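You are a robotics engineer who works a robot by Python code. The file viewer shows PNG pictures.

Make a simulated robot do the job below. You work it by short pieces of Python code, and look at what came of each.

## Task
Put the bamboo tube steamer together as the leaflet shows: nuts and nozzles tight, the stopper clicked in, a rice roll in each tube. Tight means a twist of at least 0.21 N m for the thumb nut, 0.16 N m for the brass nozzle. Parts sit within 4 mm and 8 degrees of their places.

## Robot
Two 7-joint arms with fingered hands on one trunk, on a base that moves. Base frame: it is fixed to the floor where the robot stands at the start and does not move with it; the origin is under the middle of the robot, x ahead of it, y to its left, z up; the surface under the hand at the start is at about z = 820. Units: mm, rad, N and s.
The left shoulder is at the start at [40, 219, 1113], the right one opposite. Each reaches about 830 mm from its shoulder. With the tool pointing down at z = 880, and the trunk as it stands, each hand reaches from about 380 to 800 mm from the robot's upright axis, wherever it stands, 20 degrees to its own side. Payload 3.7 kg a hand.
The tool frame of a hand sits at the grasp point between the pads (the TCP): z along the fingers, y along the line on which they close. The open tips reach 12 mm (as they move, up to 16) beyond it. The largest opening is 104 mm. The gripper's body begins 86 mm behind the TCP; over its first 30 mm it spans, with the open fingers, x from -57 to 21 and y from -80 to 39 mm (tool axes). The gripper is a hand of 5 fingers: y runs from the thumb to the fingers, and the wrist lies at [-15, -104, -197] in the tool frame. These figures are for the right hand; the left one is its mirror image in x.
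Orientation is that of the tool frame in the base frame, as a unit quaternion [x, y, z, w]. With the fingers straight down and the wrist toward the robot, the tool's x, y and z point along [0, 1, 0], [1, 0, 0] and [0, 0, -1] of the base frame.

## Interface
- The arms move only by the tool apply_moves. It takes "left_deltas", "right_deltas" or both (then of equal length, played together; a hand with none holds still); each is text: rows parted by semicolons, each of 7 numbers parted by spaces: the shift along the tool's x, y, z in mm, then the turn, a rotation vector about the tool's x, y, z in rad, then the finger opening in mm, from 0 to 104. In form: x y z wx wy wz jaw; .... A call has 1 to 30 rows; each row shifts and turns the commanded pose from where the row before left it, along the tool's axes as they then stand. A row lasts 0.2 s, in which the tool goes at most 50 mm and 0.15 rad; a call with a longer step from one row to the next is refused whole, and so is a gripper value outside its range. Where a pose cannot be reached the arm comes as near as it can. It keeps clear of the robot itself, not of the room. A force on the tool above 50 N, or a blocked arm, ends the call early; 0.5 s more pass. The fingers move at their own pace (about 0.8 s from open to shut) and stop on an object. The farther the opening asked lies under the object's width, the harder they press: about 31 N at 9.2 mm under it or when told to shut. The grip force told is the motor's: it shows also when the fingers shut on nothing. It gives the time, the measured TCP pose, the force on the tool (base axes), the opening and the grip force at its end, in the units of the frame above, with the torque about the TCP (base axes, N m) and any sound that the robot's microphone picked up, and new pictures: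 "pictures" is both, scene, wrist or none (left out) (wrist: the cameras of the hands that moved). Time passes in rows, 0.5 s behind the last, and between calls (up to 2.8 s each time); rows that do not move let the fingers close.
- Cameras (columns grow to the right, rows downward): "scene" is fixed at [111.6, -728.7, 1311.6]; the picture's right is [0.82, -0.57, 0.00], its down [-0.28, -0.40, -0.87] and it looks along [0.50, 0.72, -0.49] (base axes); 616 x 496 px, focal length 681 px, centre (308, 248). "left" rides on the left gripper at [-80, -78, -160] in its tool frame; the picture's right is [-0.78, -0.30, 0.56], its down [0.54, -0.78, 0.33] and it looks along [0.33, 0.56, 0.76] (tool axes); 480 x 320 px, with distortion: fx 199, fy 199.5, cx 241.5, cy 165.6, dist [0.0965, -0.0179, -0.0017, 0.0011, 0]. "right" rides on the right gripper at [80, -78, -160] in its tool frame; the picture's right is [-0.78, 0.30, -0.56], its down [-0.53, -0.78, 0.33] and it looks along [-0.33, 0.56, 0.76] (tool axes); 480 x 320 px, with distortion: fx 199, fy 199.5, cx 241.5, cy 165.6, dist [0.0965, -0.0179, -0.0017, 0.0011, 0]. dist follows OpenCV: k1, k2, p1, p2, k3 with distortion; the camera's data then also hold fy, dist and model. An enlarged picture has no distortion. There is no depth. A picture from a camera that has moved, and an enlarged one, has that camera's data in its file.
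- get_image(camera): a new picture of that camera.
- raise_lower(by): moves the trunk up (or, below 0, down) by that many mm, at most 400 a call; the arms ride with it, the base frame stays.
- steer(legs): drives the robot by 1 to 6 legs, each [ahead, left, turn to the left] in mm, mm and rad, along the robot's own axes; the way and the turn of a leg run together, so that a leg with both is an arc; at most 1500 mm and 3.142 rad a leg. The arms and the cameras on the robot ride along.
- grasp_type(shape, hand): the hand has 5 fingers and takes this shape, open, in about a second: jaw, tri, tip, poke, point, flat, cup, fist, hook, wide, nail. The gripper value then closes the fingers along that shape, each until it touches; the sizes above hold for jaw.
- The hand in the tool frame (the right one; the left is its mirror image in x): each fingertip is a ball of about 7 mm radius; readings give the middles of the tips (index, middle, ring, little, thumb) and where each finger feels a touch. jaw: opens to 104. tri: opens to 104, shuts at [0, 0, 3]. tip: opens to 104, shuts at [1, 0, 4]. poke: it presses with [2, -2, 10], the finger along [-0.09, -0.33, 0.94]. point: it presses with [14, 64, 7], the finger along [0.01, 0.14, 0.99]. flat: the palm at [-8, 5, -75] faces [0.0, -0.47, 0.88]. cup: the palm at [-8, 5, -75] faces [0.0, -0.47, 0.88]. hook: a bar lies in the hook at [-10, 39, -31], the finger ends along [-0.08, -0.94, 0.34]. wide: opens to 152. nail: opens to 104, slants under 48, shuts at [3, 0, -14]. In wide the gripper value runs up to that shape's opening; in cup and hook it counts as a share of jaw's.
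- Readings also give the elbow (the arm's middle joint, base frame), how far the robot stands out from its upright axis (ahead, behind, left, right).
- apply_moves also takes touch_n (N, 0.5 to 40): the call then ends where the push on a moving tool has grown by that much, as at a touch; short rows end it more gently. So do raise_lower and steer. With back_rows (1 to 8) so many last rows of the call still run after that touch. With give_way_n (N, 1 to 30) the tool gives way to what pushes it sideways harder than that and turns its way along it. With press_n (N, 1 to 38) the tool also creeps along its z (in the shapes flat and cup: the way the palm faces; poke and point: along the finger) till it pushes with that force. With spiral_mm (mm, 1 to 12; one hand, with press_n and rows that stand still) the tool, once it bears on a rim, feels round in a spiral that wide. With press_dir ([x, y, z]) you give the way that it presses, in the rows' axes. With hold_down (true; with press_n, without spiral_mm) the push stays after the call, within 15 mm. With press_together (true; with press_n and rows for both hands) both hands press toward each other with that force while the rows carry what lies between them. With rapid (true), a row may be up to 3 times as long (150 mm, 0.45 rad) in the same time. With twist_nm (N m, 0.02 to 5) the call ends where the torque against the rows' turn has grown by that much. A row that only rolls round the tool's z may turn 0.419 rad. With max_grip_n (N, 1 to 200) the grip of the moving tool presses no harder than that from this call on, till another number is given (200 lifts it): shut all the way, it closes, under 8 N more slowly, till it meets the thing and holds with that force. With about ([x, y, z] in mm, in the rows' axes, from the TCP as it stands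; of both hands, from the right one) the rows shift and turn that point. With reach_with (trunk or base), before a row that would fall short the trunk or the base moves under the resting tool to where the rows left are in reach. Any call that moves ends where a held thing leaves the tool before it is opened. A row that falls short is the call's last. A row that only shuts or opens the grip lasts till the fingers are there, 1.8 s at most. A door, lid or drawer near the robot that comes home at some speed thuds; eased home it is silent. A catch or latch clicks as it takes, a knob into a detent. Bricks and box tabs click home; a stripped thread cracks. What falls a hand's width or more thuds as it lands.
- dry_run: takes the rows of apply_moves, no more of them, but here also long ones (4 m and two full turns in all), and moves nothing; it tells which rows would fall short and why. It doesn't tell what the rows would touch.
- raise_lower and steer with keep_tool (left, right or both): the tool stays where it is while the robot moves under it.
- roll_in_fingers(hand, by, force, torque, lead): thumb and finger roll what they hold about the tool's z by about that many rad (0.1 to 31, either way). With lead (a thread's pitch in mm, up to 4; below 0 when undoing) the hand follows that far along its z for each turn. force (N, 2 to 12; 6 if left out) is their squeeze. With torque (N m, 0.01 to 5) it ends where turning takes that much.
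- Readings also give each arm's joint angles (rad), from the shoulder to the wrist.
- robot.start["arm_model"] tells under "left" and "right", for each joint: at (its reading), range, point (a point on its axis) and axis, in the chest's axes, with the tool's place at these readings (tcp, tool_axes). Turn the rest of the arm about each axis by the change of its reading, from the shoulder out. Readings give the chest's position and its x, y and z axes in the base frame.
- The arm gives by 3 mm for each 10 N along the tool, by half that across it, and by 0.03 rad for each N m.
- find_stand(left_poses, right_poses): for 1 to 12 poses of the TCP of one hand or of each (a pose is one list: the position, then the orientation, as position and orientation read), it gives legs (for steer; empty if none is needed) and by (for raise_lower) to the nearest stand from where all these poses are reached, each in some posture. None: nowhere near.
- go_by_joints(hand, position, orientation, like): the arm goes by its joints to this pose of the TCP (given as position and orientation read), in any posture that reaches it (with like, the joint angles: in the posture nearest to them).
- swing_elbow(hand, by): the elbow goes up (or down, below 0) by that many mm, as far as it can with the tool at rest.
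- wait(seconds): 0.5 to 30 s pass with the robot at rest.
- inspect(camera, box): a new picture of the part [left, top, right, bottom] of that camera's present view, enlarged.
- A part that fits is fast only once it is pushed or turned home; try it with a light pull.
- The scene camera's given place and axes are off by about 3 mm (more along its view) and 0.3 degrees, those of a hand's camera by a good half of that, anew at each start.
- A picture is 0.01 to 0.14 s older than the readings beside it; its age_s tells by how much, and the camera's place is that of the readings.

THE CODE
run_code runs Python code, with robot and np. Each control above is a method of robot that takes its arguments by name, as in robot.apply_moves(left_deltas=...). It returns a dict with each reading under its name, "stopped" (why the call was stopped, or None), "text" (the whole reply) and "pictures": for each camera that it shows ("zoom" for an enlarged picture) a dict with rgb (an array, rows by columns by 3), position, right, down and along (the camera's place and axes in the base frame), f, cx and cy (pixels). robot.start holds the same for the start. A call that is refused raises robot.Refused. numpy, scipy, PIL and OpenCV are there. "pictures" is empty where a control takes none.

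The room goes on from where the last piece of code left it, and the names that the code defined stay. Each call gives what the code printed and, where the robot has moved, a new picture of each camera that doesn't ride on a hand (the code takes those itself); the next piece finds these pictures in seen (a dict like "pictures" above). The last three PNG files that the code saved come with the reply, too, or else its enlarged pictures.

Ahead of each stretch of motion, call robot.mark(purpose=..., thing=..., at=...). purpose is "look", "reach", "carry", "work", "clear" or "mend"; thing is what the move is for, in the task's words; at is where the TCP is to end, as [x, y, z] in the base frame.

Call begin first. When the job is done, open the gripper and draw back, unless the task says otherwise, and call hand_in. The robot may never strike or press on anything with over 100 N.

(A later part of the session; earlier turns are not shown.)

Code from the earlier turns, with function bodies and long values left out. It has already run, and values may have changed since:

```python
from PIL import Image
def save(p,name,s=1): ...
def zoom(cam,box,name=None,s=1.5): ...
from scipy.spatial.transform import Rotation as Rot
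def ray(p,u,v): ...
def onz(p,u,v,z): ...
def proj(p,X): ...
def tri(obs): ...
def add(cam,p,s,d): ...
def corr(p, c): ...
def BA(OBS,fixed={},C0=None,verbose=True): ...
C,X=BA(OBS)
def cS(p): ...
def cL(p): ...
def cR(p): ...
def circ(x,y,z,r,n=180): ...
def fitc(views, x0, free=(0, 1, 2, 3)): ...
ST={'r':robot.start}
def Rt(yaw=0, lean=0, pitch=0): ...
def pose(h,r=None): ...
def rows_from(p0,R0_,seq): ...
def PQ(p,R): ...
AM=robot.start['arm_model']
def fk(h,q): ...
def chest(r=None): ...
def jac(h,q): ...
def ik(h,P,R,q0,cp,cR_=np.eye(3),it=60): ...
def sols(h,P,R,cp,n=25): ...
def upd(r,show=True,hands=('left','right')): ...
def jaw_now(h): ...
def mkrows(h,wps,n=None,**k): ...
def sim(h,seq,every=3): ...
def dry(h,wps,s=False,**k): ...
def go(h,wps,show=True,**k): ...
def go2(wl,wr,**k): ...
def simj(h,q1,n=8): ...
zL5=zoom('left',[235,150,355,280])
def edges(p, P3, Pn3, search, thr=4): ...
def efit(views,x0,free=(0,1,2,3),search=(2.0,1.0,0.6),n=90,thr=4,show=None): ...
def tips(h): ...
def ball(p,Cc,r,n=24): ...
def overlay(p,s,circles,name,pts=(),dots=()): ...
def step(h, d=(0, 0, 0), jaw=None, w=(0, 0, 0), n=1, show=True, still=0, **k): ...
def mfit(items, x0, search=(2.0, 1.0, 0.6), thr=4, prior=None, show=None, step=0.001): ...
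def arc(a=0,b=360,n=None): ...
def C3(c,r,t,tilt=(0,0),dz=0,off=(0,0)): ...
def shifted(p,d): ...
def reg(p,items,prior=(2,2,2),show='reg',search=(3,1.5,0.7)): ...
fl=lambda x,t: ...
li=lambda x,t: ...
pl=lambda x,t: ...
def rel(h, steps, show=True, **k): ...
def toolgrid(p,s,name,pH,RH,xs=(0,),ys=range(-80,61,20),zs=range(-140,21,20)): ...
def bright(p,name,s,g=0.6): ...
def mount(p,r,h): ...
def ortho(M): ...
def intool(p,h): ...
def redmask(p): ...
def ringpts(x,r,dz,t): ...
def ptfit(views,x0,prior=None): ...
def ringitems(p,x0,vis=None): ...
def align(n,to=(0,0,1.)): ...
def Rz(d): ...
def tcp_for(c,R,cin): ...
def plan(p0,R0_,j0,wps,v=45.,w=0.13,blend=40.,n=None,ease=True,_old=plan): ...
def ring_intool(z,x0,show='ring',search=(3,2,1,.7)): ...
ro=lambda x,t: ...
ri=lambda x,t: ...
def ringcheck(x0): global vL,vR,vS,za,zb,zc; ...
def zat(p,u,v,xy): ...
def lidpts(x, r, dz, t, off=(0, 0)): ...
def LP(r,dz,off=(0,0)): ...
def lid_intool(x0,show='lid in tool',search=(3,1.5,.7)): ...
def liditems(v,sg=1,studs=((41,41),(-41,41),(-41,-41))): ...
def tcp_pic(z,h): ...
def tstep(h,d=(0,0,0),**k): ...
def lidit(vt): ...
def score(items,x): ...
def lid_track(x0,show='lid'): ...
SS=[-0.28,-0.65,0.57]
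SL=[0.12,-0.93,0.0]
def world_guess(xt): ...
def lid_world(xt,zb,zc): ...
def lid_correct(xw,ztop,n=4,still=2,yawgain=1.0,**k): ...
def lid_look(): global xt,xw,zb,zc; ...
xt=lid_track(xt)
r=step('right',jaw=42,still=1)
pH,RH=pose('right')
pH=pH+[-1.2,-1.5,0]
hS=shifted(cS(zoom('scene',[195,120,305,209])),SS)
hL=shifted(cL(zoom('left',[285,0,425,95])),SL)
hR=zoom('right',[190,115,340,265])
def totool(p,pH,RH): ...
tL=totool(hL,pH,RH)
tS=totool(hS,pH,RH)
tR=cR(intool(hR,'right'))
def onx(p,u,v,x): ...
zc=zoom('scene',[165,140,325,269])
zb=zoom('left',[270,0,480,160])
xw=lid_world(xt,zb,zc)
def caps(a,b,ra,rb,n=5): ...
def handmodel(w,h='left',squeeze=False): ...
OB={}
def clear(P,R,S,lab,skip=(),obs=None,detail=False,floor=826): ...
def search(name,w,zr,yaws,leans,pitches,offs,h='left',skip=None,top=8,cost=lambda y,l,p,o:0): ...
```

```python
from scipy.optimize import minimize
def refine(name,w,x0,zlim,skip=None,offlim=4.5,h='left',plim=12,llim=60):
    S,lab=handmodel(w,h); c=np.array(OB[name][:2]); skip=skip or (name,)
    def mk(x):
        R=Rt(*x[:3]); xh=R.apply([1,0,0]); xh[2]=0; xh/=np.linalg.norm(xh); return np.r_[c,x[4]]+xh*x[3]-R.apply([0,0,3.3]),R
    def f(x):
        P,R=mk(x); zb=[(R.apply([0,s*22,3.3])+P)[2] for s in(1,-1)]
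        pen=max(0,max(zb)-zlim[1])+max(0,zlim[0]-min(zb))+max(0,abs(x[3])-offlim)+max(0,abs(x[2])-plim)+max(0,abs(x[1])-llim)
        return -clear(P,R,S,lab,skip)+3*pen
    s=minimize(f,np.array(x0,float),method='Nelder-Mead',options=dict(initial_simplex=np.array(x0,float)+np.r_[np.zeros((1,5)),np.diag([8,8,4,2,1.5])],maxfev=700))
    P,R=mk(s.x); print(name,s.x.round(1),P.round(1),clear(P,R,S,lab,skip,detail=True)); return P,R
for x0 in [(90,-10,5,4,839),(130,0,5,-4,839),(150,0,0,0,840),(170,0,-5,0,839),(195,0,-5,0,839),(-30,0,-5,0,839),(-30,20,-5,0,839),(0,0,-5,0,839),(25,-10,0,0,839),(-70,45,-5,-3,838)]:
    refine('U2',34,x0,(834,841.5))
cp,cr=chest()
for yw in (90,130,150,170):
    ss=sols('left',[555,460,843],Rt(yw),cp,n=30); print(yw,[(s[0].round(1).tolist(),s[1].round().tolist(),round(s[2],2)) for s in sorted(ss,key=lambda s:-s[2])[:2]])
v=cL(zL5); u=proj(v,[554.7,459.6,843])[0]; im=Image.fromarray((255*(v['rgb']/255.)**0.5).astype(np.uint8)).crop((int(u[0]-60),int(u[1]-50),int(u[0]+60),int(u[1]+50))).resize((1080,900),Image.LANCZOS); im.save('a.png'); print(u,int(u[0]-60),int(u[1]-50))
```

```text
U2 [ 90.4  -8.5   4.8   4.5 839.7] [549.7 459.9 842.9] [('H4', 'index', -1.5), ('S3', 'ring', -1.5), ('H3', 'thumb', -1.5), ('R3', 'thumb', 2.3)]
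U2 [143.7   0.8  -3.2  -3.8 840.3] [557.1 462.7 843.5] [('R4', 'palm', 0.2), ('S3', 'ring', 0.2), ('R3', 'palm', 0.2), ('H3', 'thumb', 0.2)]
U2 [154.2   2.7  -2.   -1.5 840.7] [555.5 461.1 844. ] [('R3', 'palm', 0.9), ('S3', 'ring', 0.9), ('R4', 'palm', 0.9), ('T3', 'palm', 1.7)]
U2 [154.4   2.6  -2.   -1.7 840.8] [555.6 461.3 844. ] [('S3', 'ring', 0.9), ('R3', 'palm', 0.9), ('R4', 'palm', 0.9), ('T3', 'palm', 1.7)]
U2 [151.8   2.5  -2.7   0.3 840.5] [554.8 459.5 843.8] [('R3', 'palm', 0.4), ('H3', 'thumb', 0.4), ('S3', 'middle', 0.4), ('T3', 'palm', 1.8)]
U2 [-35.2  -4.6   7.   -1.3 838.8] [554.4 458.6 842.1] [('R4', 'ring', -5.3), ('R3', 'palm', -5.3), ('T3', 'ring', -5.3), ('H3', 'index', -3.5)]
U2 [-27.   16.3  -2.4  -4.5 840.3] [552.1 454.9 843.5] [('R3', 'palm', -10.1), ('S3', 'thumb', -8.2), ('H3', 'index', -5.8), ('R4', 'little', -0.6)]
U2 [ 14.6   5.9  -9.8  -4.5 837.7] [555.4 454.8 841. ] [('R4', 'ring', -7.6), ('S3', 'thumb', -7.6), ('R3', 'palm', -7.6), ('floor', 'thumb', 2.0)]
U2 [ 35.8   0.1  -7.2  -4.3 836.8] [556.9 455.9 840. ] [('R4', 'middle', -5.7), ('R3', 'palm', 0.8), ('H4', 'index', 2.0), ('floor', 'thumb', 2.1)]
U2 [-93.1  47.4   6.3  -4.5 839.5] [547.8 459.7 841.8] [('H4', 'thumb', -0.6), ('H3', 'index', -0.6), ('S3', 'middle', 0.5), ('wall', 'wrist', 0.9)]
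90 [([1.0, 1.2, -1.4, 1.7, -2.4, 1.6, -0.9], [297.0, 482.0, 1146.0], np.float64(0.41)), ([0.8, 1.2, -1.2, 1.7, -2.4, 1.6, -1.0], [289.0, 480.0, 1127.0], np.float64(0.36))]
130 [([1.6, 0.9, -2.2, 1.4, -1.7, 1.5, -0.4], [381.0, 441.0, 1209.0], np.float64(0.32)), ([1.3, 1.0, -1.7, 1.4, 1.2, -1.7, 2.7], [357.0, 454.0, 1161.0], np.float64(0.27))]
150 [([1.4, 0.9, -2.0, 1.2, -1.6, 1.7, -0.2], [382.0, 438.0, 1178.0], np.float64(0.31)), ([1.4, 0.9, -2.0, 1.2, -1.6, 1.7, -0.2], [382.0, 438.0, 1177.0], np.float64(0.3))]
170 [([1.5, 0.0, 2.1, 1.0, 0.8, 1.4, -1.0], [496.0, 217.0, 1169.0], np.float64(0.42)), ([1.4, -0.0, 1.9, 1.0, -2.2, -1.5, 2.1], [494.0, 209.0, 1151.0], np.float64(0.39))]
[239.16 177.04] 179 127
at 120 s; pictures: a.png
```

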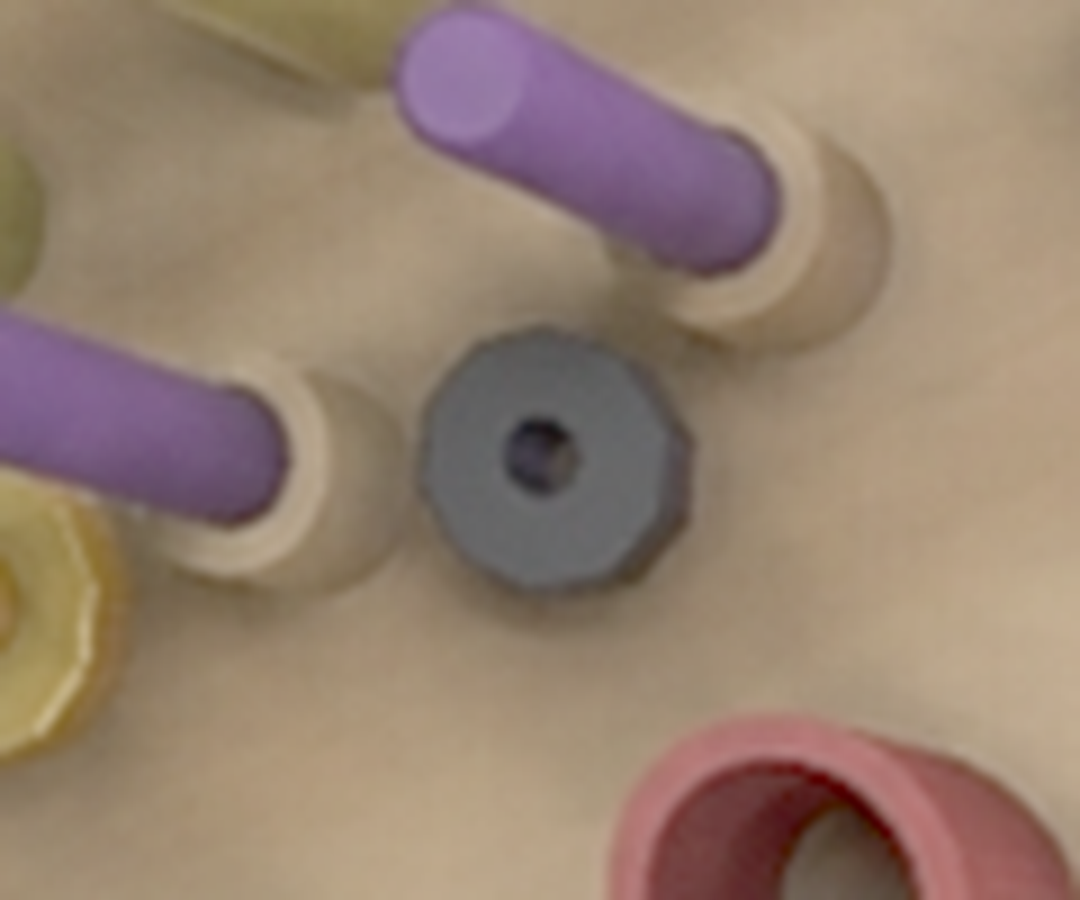

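```python
import inspect as _i
pS=robot.get_image(camera='scene')['pictures']['scene']; pL=robot.get_image(camera='left')['pictures']['left']; pR=robot.get_image(camera='right')['pictures']['right']
save(pS,'a.png',1.6); save(pL,'b.png',2); save(pR,'c.png',2)
print(ST['r']['text'])
```

```text
time_s: 119.9
left_position: [544.0, 289.8, 993.8]
left_orientation: [0.887, 0.463, 0.0, 0.0]
left_ft_force: [0.4, -0.1, 0.1]
left_mean force: [0.13, -0.02, 0.04]
left_wrist_torque: [-0.03, 0.02, -0.03]
left_gripper_width: 42.0
left_grasp_force: 0.0
left_shape: tip
left_fingertips: [[-0.2, 28.5, 4.1], [7.5, -4.5, -47.3], [24.6, -7.3, -57.1], [35.8, -8.3, -61.6], [0.6, -28.9, 2.9]]
left_joint angles: [0.555, 1.506, -0.59, 2.142, 1.504, -0.925, -0.002]
left_elbow: [209.6, 510.0, 1197.0]
right_position: [536.9, 51.2, 924.5]
right_orientation: [0.679, 0.734, 0.034, 0.004]
right_ft_force: [0.6, 0.4, 0.2]
right_mean force: [-0.18, 0.0, -0.93]
right_wrist_torque: [0.01, -0.01, -0.01]
right_gripper_width: 41.3
right_grasp_force: 0.1
right_shape: tip
right_fingertips: [[-0.2, 28.1, 3.3], [-8.3, -3.2, -47.2], [-24.8, -6.9, -55.9], [-37.2, -7.8, -61.9], [-0.3, -29.2, 4.2]]
right_joint angles: [1.309, 0.14, -1.674, 1.981, -2.559, 1.656, -1.37]
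right_elbow: [486.5, -269.9, 1128.8]
right joints allow a turn about the tool's z of: [4.887, -1.222]
trunk travel left (down, up): [-450.0, 22.0]
robot x, y, heading: [144.3, -24.5, -0.007]
stands out: [456.0, 307.0, 605.0, 303.0]
chest position: [143.4, -23.3, 1211.7]
chest axes: [[1.0, -0.0014, -0.0017], [0.0014, 1.0, -0.002], [0.0017, 0.002, 1.0]]
at 120 s; pictures: a.png, b.png, c.png
```

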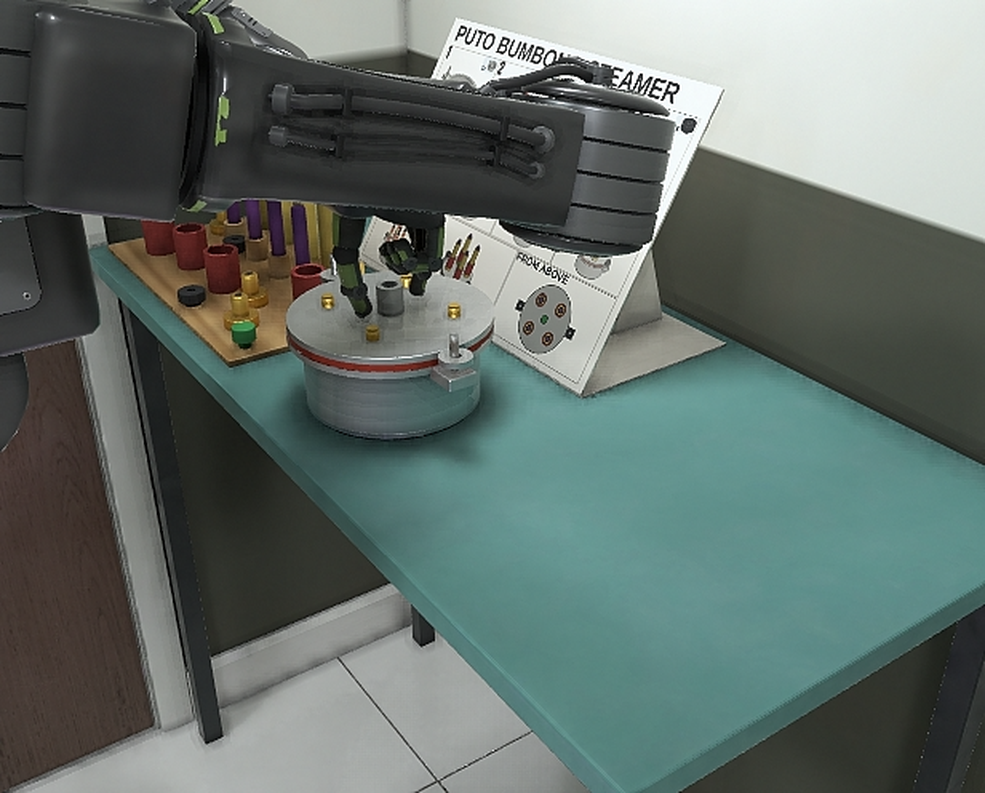

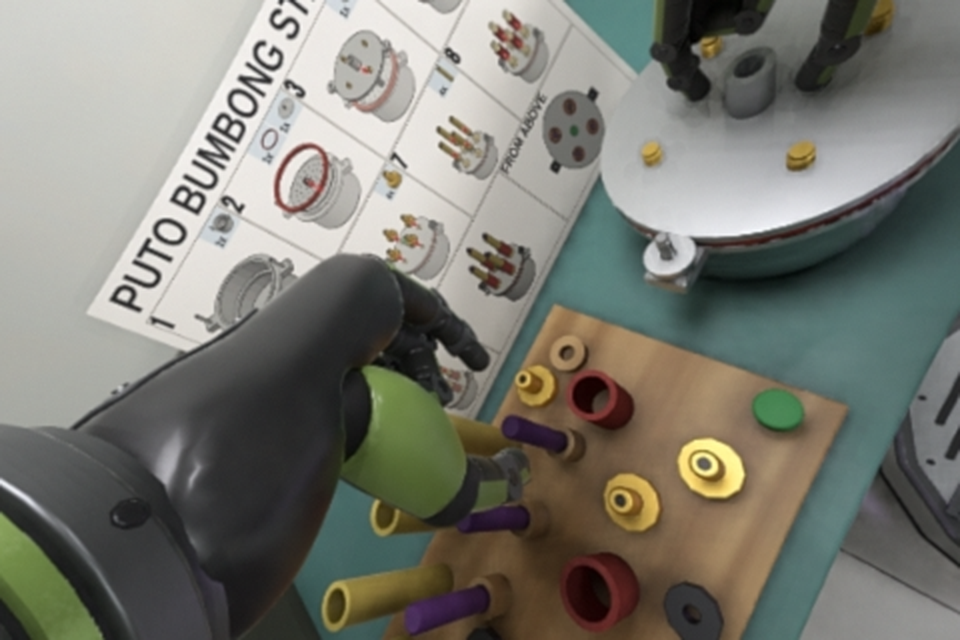

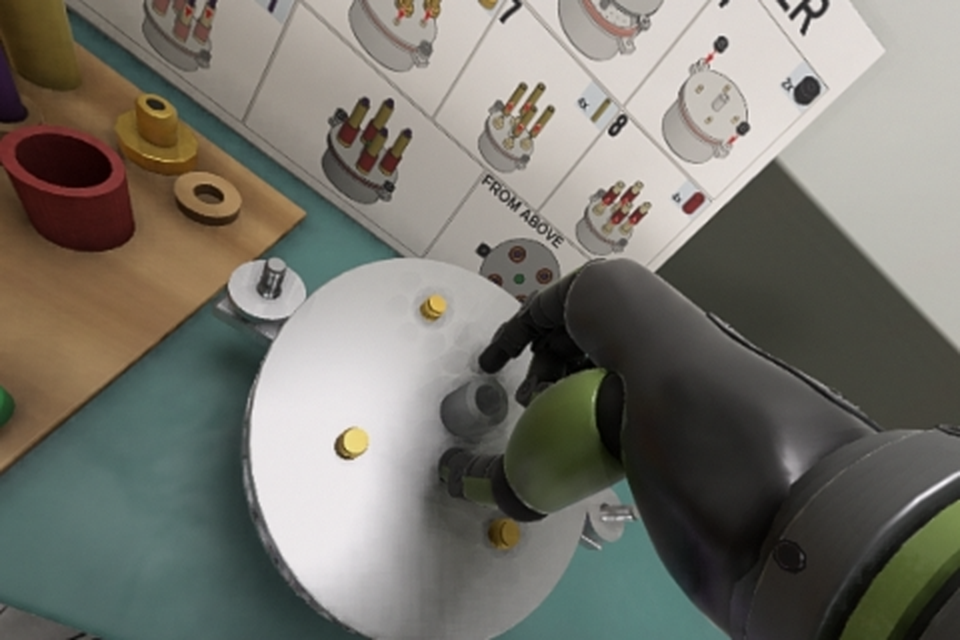

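```python
z1=zoom('right',[320,0,430,95],'a.png',1.5)
z2=zoom('left',[315,275,385,320],'b.png',1.5)
z3=zoom('scene',[85,130,190,230],'c.png',1.5)
```

```text
at 120 s; pictures: a.png, b.png, c.png
```

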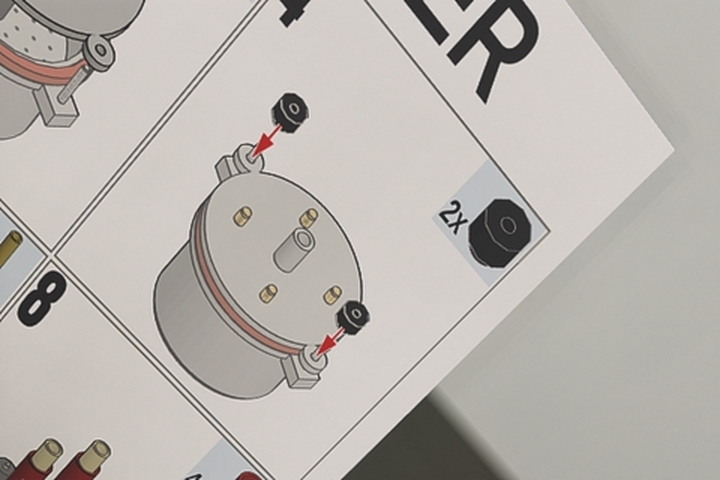

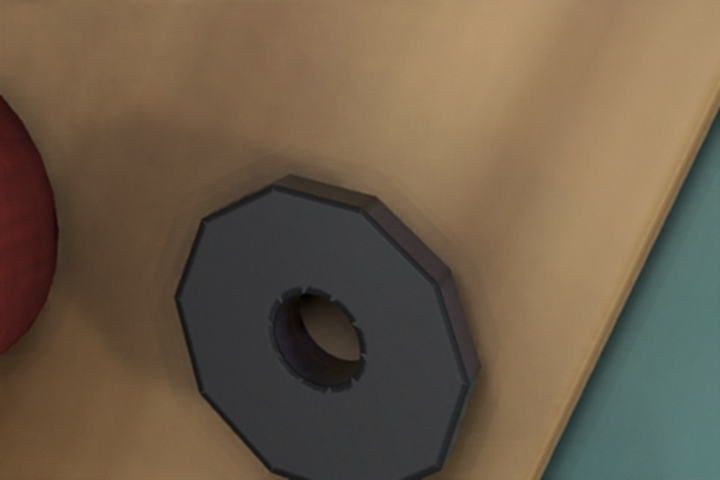

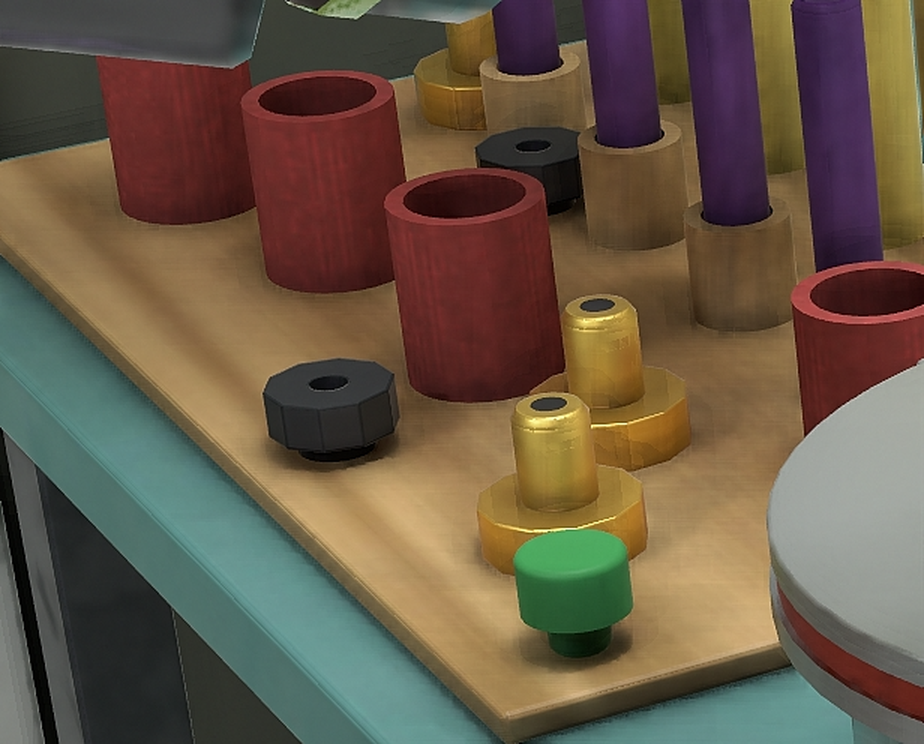

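```python
p2=shifted(cL(z2),SL)
V=np.array([(282,185),(365,210),(441,283),(466,382),(275,470),(200,392),(178,298),(203,221)])/1.5
W=np.array([onz(p2,u,v,843) for u,v in V])
def cfit(W):
    A=np.c_[2*W[:,:2],np.ones(len(W))]; s=np.linalg.lstsq(A,(W[:,:2]**2).sum(1),rcond=None)[0]; return s[:2],np.sqrt(s[2]+s[:2]@s[:2])
c,r=cfit(W); print(c,r); a=np.degrees(np.arctan2(W[:,1]-c[1],W[:,0]-c[0])); print(a, a%36)
S,lab=handmodel(38)
for y in range(-100,61,8):
    R=Rt(y); print(y,[clear(np.r_[c,z],R,S,lab,('U1',),detail=True)[:2] for z in (841.5,)])
```

```text
[454.04 342.99] 14.905704632181346
[ -51.4   -85.11 -120.4  -155.94   96.87   60.09   24.73  -10.73] [20.6  22.89 23.6  24.06 24.87 24.09 24.73 25.27]
-100 [[('floor', 'thumb', 6.7), ('S2', 'ring', 9.7)]]
-92 [[('floor', 'thumb', 6.7), ('S2', 'ring', 7.1)]]
-84 [[('S2', 'ring', 5.2), ('floor', 'thumb', 6.7)]]
-76 [[('S2', 'ring', 3.9), ('floor', 'thumb', 6.7)]]
-68 [[('S2', 'ring', 3.1), ('floor', 'thumb', 6.7)]]
-60 [[('S2', 'ring', 1.8), ('floor', 'thumb', 6.7)]]
-52 [[('S2', 'ring', -0.4), ('floor', 'thumb', 6.7)]]
-44 [[('S2', 'ring', -3.1), ('floor', 'thumb', 6.7)]]
-36 [[('S2', 'ring', -5.0), ('floor', 'thumb', 6.7)]]
-28 [[('S2', 'ring', -5.0), ('floor', 'thumb', 6.7)]]
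-20 [[('S2', 'ring', -5.0), ('floor', 'thumb', 6.7)]]
-12 [[('S2', 'ring', -5.0), ('floor', 'thumb', 6.7)]]
-4 [[('S2', 'middle', -7.5), ('floor', 'thumb', 6.7)]]
4 [[('S2', 'middle', -8.8), ('floor', 'thumb', 6.7)]]
12 [[('S2', 'index', -8.3), ('floor', 'thumb', 6.7)]]
20 [[('S2', 'index', -11.7), ('floor', 'thumb', 6.7)]]
28 [[('S2', 'index', -12.7), ('floor', 'thumb', 6.7)]]
36 [[('S2', 'index', -11.7), ('floor', 'thumb', 6.7)]]
44 [[('S2', 'index', -9.6), ('floor', 'thumb', 6.7)]]
52 [[('S2', 'index', -5.6), ('floor', 'thumb', 6.7)]]
60 [[('S2', 'index', -0.5), ('floor', 'thumb', 6.7)]]
at 120 s; pictures: none, as the robot has not moved
```

```python
pr,Rr=pose('right')
wr=[(pr+[0,0,70],None,None,30),((590,-140,1220),Rt(15),None)]
dry('right',wr,s=True)
wl=[((470,335,960),Rt(-62),None,30),((455,343.4,880),Rt(-66),40)]
dry('left',wl,s=True)
dry('left',wl+[((455,343.4,841),None,None),((455,343.4,970),None,None),((536.3,-55.5,975),Rt(-66),None),((536.3,-55.5,925),None,None)],s=True,v=50)
print(np.array(AM['left']['range']))
```

```text
10 rows: every row is in reach
   0 [537.  51. 942.] e0.0 elb [ 490. -266. 1137.] [ 1.34  0.13 -1.64  1.99 -2.52  1.68 -1.38]
   3 [ 550.    3. 1052.] e0.0 elb [ 491. -317. 1197.] [ 1.51  0.29 -1.4   2.11 -2.24  1.74 -1.56]
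   6 [ 574.  -83. 1153.] e0.0 elb [ 459. -397. 1246.] [ 1.66  0.55 -1.18  2.08 -1.93  1.72 -1.91]
   9 [ 590. -140. 1220.] e0.0 elb [ 435. -429. 1270.] [ 1.76  0.67 -1.07  1.94 -1.76  1.74 -2.19]
8 rows: every row is in reach
   0 [537. 294. 991.] e0.0 elb [ 206.  510. 1205.] [ 0.53  1.55 -0.6   2.13  1.58 -0.87 -0.11]
   3 [489. 323. 969.] e0.1 elb [ 177.  508. 1256.] [ 0.47  1.74 -0.75  2.07  2.06 -0.75 -0.83]
   6 [457. 342. 892.] e0.0 elb [ 184.  510. 1238.] [ 0.43  1.7  -0.96  1.97  2.2  -0.7  -1.28]
   7 [455. 343. 880.] e0.3 elb [ 186.  511. 1233.] [ 0.42  1.68 -0.98  1.95  2.2  -0.69 -1.32]
19 rows: left hand would fall short: row 18, 19 (row 18: the arm would meet the other arm; short by 5.0 mm and 0.0 rad; the last pose is in reach with the trunk moved by -50.0 mm; with reach_with the robot looks for a place from which the rows are in reach)
   0 [536. 295. 990.] e0.0 elb [ 206.  510. 1206.] [ 0.53  1.55 -0.6   2.13  1.59 -0.87 -0.12]
   3 [482. 328. 965.] e0.1 elb [ 175.  508. 1260.] [ 0.47  1.76 -0.77  2.06  2.12 -0.76 -0.93]
   6 [455. 343. 871.] e0.0 elb [ 189.  511. 1227.] [ 0.41  1.66 -0.98  1.94  2.19 -0.67 -1.33]
   9 [467. 285. 971.] e0.2 elb [ 183.  509. 1247.] [ 0.45  1.71 -0.7   2.16  2.05 -0.82 -0.89]
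   12 [495. 145. 972.] e0.1 elb [ 290.  467. 1090.] [ 0.62  1.07 -0.63  2.28  1.41 -1.23 -0.19]
   15 [524.   4. 974.] e0.1 elb [ 399.  350. 1040.] [ 0.85  0.56 -0.88  2.14  1.09 -1.42  0.1 ]
   18 [536. -56. 925.] e0.0 elb [ 408.  301. 1016.] [ 0.82  0.4  -1.01  1.98  0.91 -1.34  0.1 ]
[[-1.15  2.97]
 [-0.4   2.57]
 [-2.57  2.57]
 [ 0.03  2.51]
 [-2.86  2.86]
 [-2.01  2.01]
 [-3.    3.  ]]
at 120 s; pictures: scene
```

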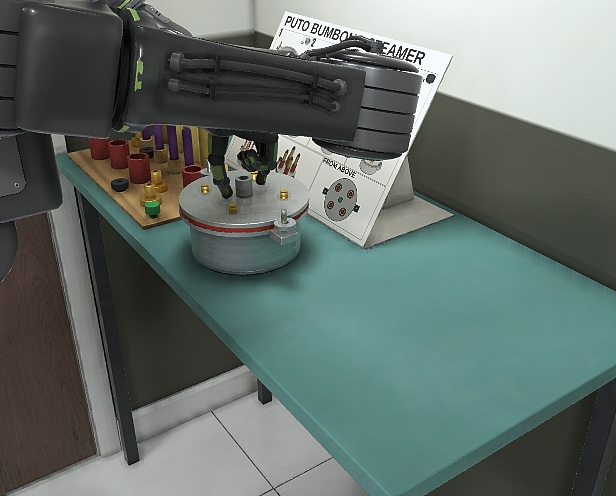

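```python
wr=[(pr+[0,0,70],None,None,30),((600,-150,1270),Rt(15),None)]
dry('right',wr,s=True)
wl=[((475,332,945),Rt(-60),None,30),((455,343.4,872),Rt(-66),40)]
dry('left',wl,s=True)
robot.mark(purpose='reach',thing='thumb nut',at=[455,343,841])
r=go2(wl,wr)
pL=robot.get_image(camera='left')['pictures']['left']; save(pL,'a.png',2)
print(proj(cL(pL),[455,343.4,843]))
```

```text
12 rows: every row is in reach
   0 [537.  51. 941.] e0.0 elb [ 490. -266. 1136.] [ 1.33  0.13 -1.64  1.99 -2.52  1.68 -1.38]
   3 [ 548.   15. 1044.] e0.0 elb [ 494. -304. 1193.] [ 1.5   0.25 -1.42  2.09 -2.27  1.75 -1.53]
   6 [ 570.  -56. 1141.] e0.0 elb [ 472. -371. 1242.] [ 1.65  0.47 -1.21  2.08 -1.99  1.75 -1.82]
   9 [ 593. -126. 1238.] e0.0 elb [ 444. -412. 1280.] [ 1.79  0.61 -1.06  1.89 -1.77  1.78 -2.17]
   11 [ 600. -150. 1270.] e0.0 elb [ 436. -418. 1293.] [ 1.84  0.63 -1.02  1.79 -1.72  1.81 -2.29]
7 rows: every row is in reach
   0 [536. 295. 988.] e0.0 elb [ 206.  510. 1206.] [ 0.52  1.55 -0.61  2.12  1.58 -0.86 -0.12]
   3 [482. 328. 949.] e0.1 elb [ 179.  509. 1254.] [ 0.44  1.74 -0.79  2.05  2.1  -0.72 -0.94]
   6 [455. 343. 872.] e0.0 elb [ 189.  511. 1228.] [ 0.39  1.66 -0.97  1.94  2.2  -0.67 -1.33]
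left p [454.6 341.9 872.6] yaw -66.0 z [-0.  0. -1.] F [0.1, 0.0, -0.1] T [0.0, 0.03, -0.06] w 41.0 g 0.0 elb [186.3, 510.4, 1229.1] q [0.417, 1.665, -0.988, 1.953, 2.187, -0.674, -1.314]
right p [ 602.1 -150.6 1269. ] yaw 15.0 z [-0.01  0.   -1.  ] F [0.4, 1.4, 0.2] T [-0.02, 0.01, -0.01] w 41.3 g 0.1 elb [427.8, -425.2, 1300.5] q [1.883, 0.661, -1.093, 1.789, -1.677, 1.752, -2.293]
  * left joints allow a turn about the tool's z of : [2.793, -0.349]
  * right joints allow a turn about the tool's z of : [2.094, -0.524]
  t 123.6 chest [143.6, -23.2, 1211.5]
[[258.77 209.49]]
at 124 s; pictures: scene, a.png
```

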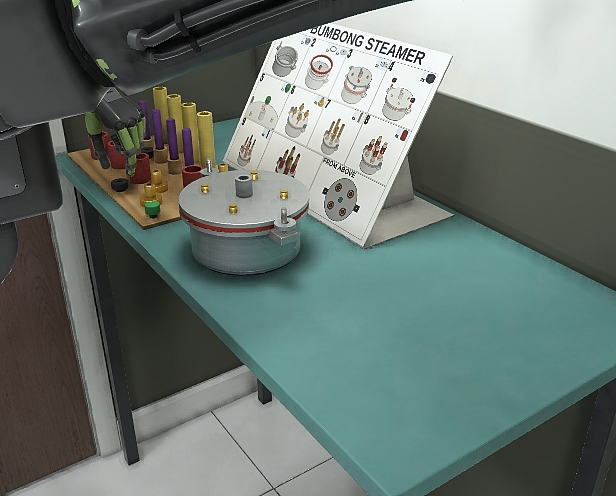

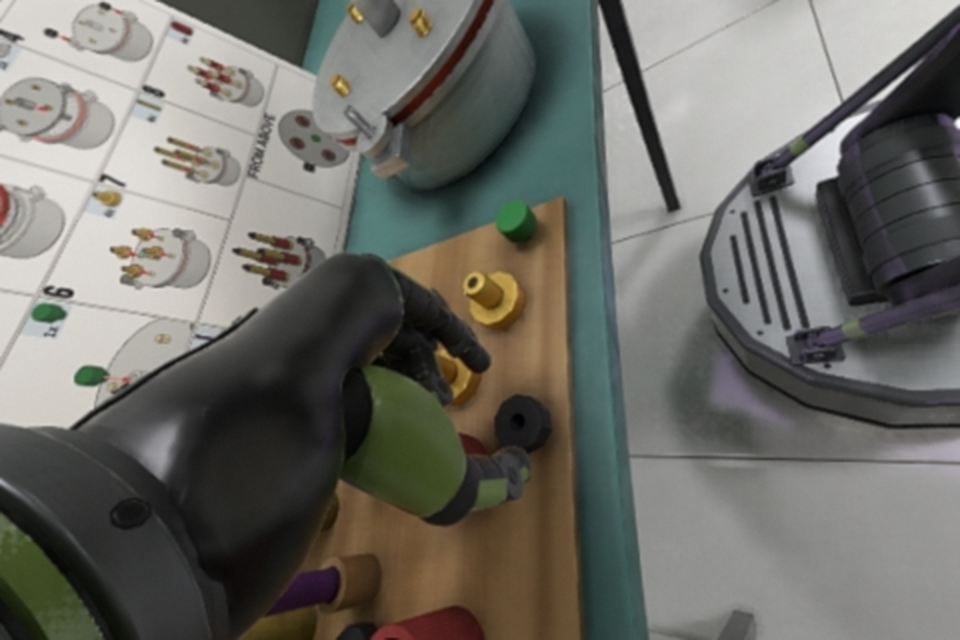

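```python
zl=zoom('left',[220,175,300,245],'a.png',2)
zs=zoom('scene',[75,110,175,200],'b.png',1.5)
print(zl['rgb'].shape, zl['f'])
```

```text
(320, 480, 3) 925.2
at 124 s; pictures: a.png, b.png
```

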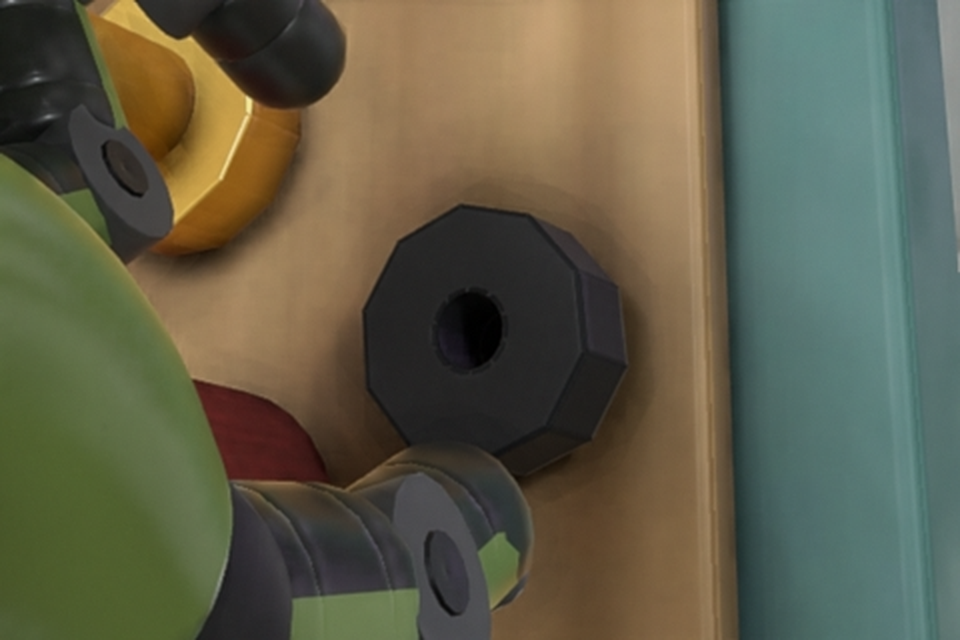

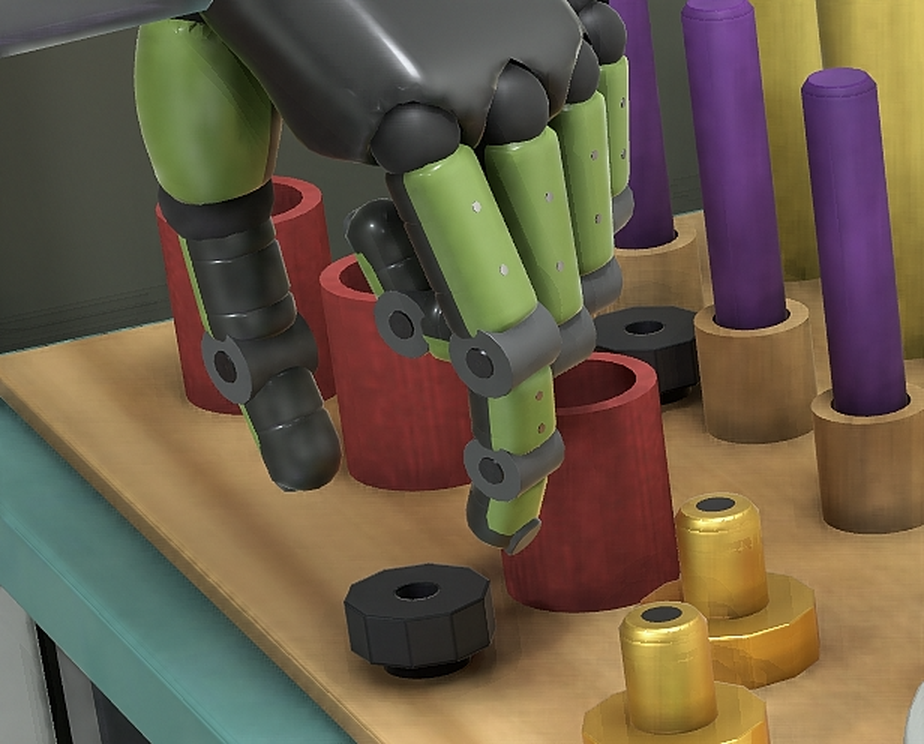

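```python
def poly(c,R,n,ph,t,dz=0,tilt=(0,0)):
    a=(t-ph)%(2*np.pi/n)-np.pi/n; r=R*np.cos(np.pi/n)/np.cos(a)
    P=np.stack([r*np.cos(t),r*np.sin(t),np.full(len(t),float(dz))],1)
    if tilt[0] or tilt[1]: P=Rot.from_rotvec([np.radians(tilt[0]),np.radians(tilt[1]),0]).apply(P)
    return P+np.array(c[:3])
pl=cL(zl); ps=shifted(cS(zs),SS)
V=np.array([(463,205),(531,215),(577,271),(582,350),(545,426),(367,388),(363,311),(398,241)])/2
W=np.array([onz(pl,u,v,843) for u,v in V]); c,r_=cfit(W); print('L',c,r_,np.degrees(np.arctan2(W[:,1]-c[1],W[:,0]-c[0]))%36,'hole',onz(pl,469/2,330/2,843))
print('tcp of picture',tcp_pic(zl,'left'))
print('S hole',onz(ps,418/1.5,591/1.5,843))
print(tri([(pl,469/2,330/2),(ps,418/1.5,591/1.5)]))
pt=cL(intool(zl,'left'))
for z in (28.5,29.5,30.5): print(z,onz(pt,469/2,330/2,z))
print(tips('left'))
```

```text
L [455.08 344.61] 14.839226954656372 [22.18 21.9  22.84 24.2  23.55 24.75 24.94 24.13] hole [455.04 344.73 843.  ]
tcp of picture [455.5  342.71 872.57]
S hole [455.59 343.45 843.  ]
(array([455.7 , 344.57, 842.38]), array([0.28, 0.28]))
28.5 [ 0.04 -2.48 28.5 ]
29.5 [ 0.47 -2.08 29.5 ]
30.5 [ 0.91 -1.68 30.5 ]
(p, s, circles, name, pts=(), dots=())
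[[466.   315.79 868.42]
 [459.82 349.01 919.89]
 [474.35 358.52 929.63]
 [484.19 363.98 934.1 ]
 [442.63 366.79 870.08]]
at 124 s; pictures: none, as the robot has not moved
```

```python
p,R=pose('left'); d=R.apply([1.1,-0.8,0])
r=rel('left',[(d+[0,0,-12],None,38),((0,0,-11),None,38),((0,0,-6),None,38),((0,0,-2.5),None,38),((0,0,0),None,38)]+[((0,0,0),None,0)]*6,max_grip_n=12)
zl=zoom('left',[205,165,285,235],'a.png',2)
zs=zoom('scene',[80,125,165,205],'b.png',1.5)
print(r['left_fingertips'])
```

```text
left p [455.9 343.5 840.7] yaw -66.0 z [-0. -0. -1.] F [0.9, -0.5, -0.6] T [0.02, 0.01, 0.01] w 24.4 g 5.7 elb [196.2, 510.9, 1208.3] q [0.387, 1.599, -1.018, 1.894, 2.169, -0.639, -1.358]
  * left_mean force : [0.06, 0.1, 0.19]
  * left_touch : [[1.1, 15.4, 4.0], None, None, None, [1.5, -14.7, 3.2]]
  * right_mean force : [0.03, 0.01, -0.08]
  * left joints allow a turn about the tool's z of : [2.618, -0.349]
  t 126.8 chest [143.7, -23.2, 1211.5]
[[-0.8, 19.9, 3.5], [7.8, -2.6, -56.8], [25.2, -6.5, -64.2], [35.9, -6.7, -69.0], [0.2, -20.0, 2.8]]
at 127 s; pictures: scene, a.png, b.png
```

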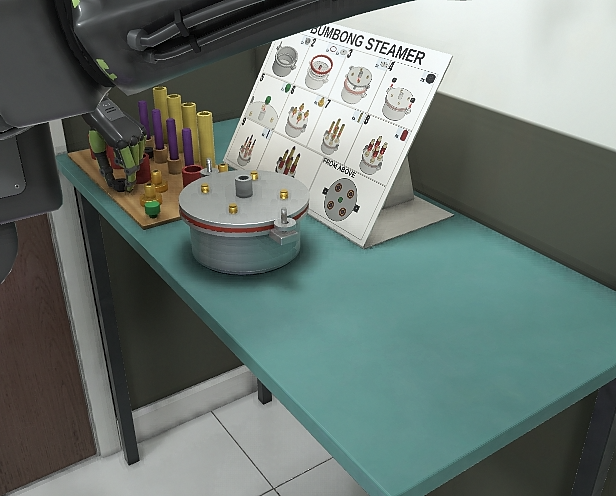

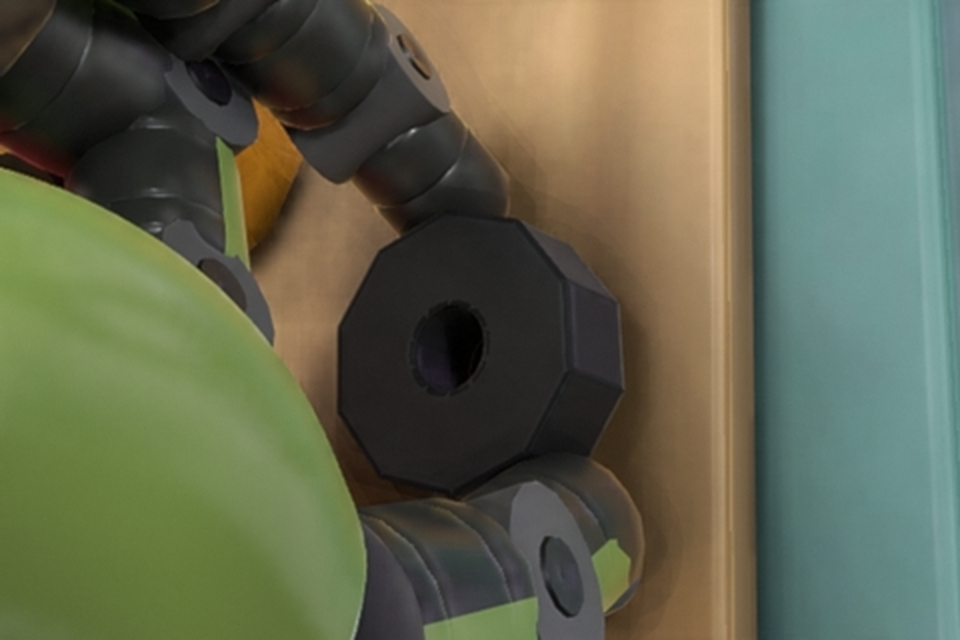

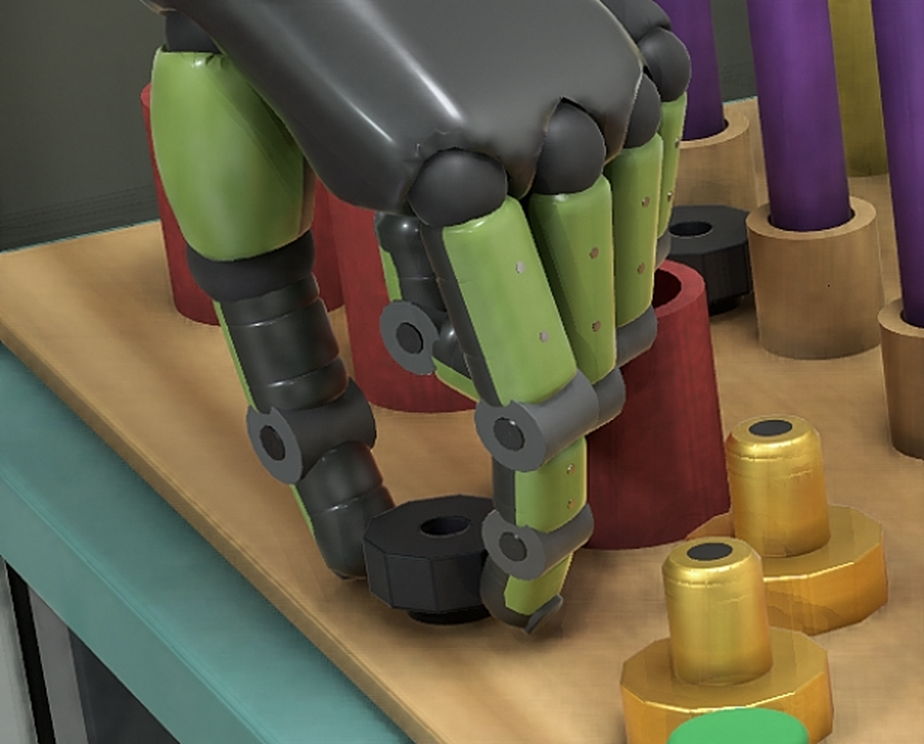

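```python
pt=cL(intool(zl,'left'))
V=np.array([(443,215),(517,220),(566,281),(567,368),(523,452),(452,492),(383,476),(339,414),(339,326),(380,251)])/2
W=np.array([onz(pt,u,v,-2.0) for u,v in V]); c,r_=cfit(W); print('tool',c,r_,np.degrees(np.arctan2(W[:,1]-c[1],W[:,0]-c[0]))%36,'hole',onz(pt,450/2,348/2,-2))
p,R=pose('left')
wl=[(p+[0,0,60],None,None,25),((475,270,950),None,None,40),((520,80,975),Rt(-50),None,40),((536.3,-55.5,958),Rt(-45),None)]
dry('left',wl,s=True)
```

```text
tool [0.59 0.72] 14.814738365232248 [ 0.12  1.83  1.83  0.25  1.39  1.02 35.94 35.74  1.11  1.55] hole [ 0.42  0.54 -2.  ]
13 rows: every row is in reach
   0 [456. 344. 858.] e0.0 elb [ 193.  511. 1218.] [ 0.4   1.63 -1.    1.91  2.18 -0.66 -1.34]
   3 [473. 277. 942.] e0.0 elb [ 195.  511. 1221.] [ 0.48  1.62 -0.77  2.14  1.93 -0.8  -0.83]
   6 [502. 154. 965.] e0.1 elb [ 281.  479. 1111.] [ 0.66  1.16 -0.73  2.31  1.31 -1.12  0.  ]
   9 [526.  29. 969.] e0.0 elb [ 387.  373. 1047.] [ 0.85  0.65 -0.93  2.25  0.9  -1.43  0.45]
   12 [536. -56. 958.] e0.0 elb [ 425.  290. 1031.] [ 0.9   0.37 -1.06  2.1   0.71 -1.51  0.59]
at 127 s; pictures: scene
```

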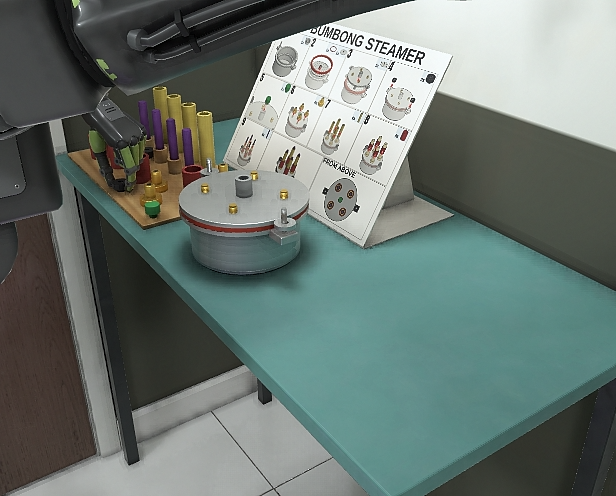

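```python
wl=[(p+[0,0,60],None,None,25),((475,270,950),None,None,40),((520,80,975),Rt(-50),None,40),((535.5,-55.5,966),Rt(-45),None,10),((535.5,-55.5,952),Rt(-45),None)]
robot.mark(purpose='carry',thing='thumb nut',at=[536,-55,935])
r=go('left',wl,v=40)
pL=robot.get_image(camera='left')['pictures']['left']; save(pL,'c.png',1.5)
zl=zoom('left',[205,165,295,245],'a.png',2)
zs=zoom('scene',[245,165,325,245],'b.png',1.5)
```

```text
left p [534.9 -55.2 950.6] yaw -45.2 z [ 0. -0. -1.] F [0.4, -0.4, 0.7] T [-0.02, 0.01, -0.03] w 26.1 g 5.0 elb [423.5, 292.1, 1026.4] q [0.883, 0.374, -1.073, 2.112, 0.691, -1.501, 0.59]
  * left_touch : [[2.5, 15.3, 3.1], None, None, None, [0.9, -15.3, 3.7]]
  * left joints allow a turn about the tool's z of : [3.665, -2.094]
  t 130.9 chest [144.6, -25.1, 1211.9]
at 131 s; pictures: scene, c.png, a.png, b.png
```

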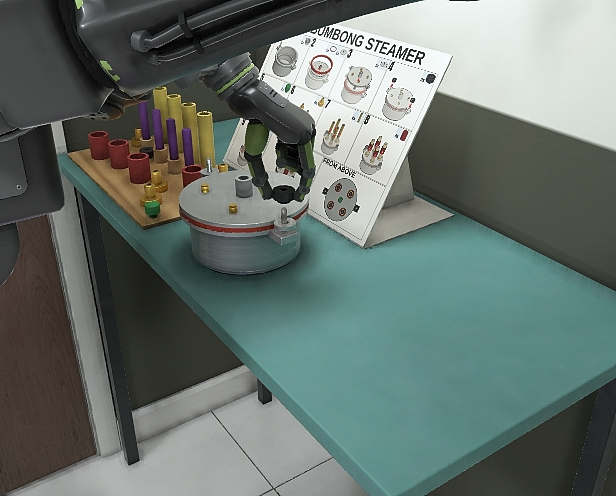

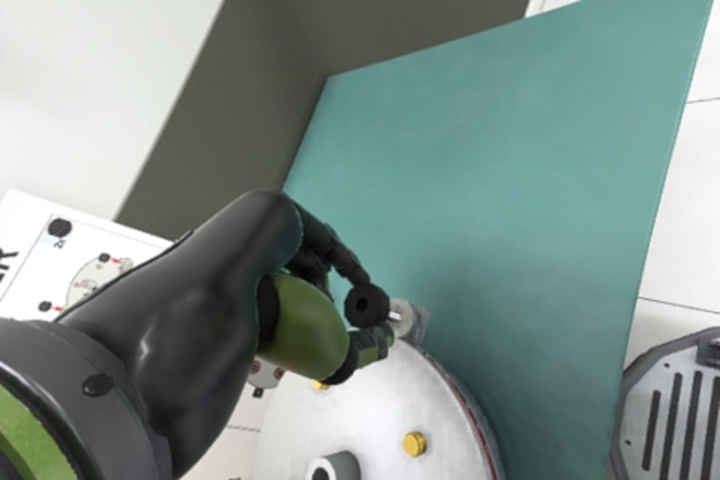

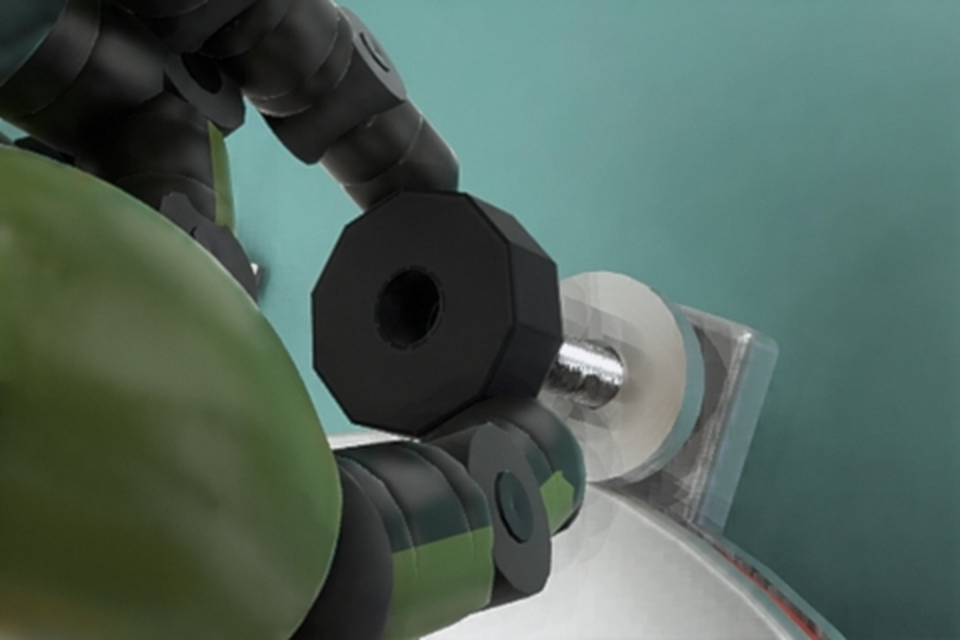

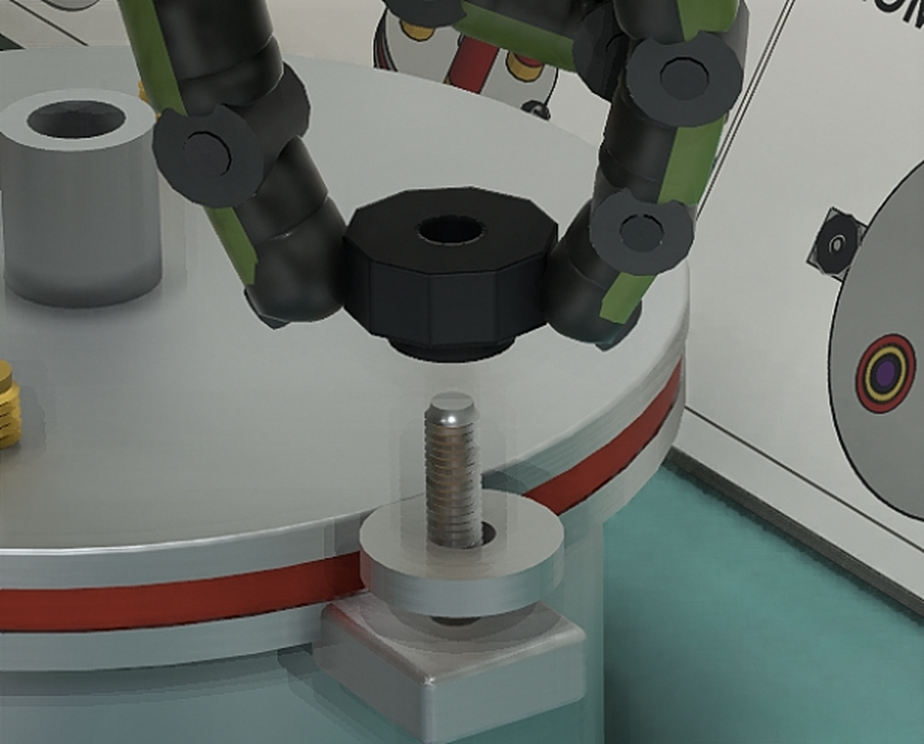

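```python
def sil(p,c,r,side,z):
    # silhouette line points of a vertical cylinder
    d=np.array(c[:2])-p['position'][:2]; D=np.linalg.norm(d); d=d/D; n=np.array([-d[1],d[0]])*side; a=r/D
    q=np.array(c[:2])+r*(n*np.sqrt(1-a*a)-d*a); return np.c_[np.tile(q,(len(z),1)),z]
pl=cL(zl); ps=shifted(cS(zs),SS)
print('stud top scene',onz(ps,452/1.5,402/1.5,928))
full=np.radians(np.linspace(0,360,72,endpoint=False))
ear=efit([(ps,(-200,20))],[536.6,-55.8,907.7,14.4],free=(0,1,3),show='ear')
print(xw)
A=lambda a,b,n:np.radians(np.linspace(a,b,n))
overlay(ps,1.5,[ear,(536.3,-55.5,928,2.8)],'b.png')
overlay(pl,2,[ear,(536.3,-55.5,928,3.7),(536.3,-55.5,908,3.7)],'a.png',dots=[C3(ear,14.4,A(-150,-100,20))])
```

```text
stud top scene [536.99 -54.72 928.  ]
ear [537.54 -55.78 907.7   14.44] n [54] med 0.02 in 1.00
[536.99  49.91 907.66  -0.01  -0.14   0.32]
at 131 s; pictures: b.png, a.png
```

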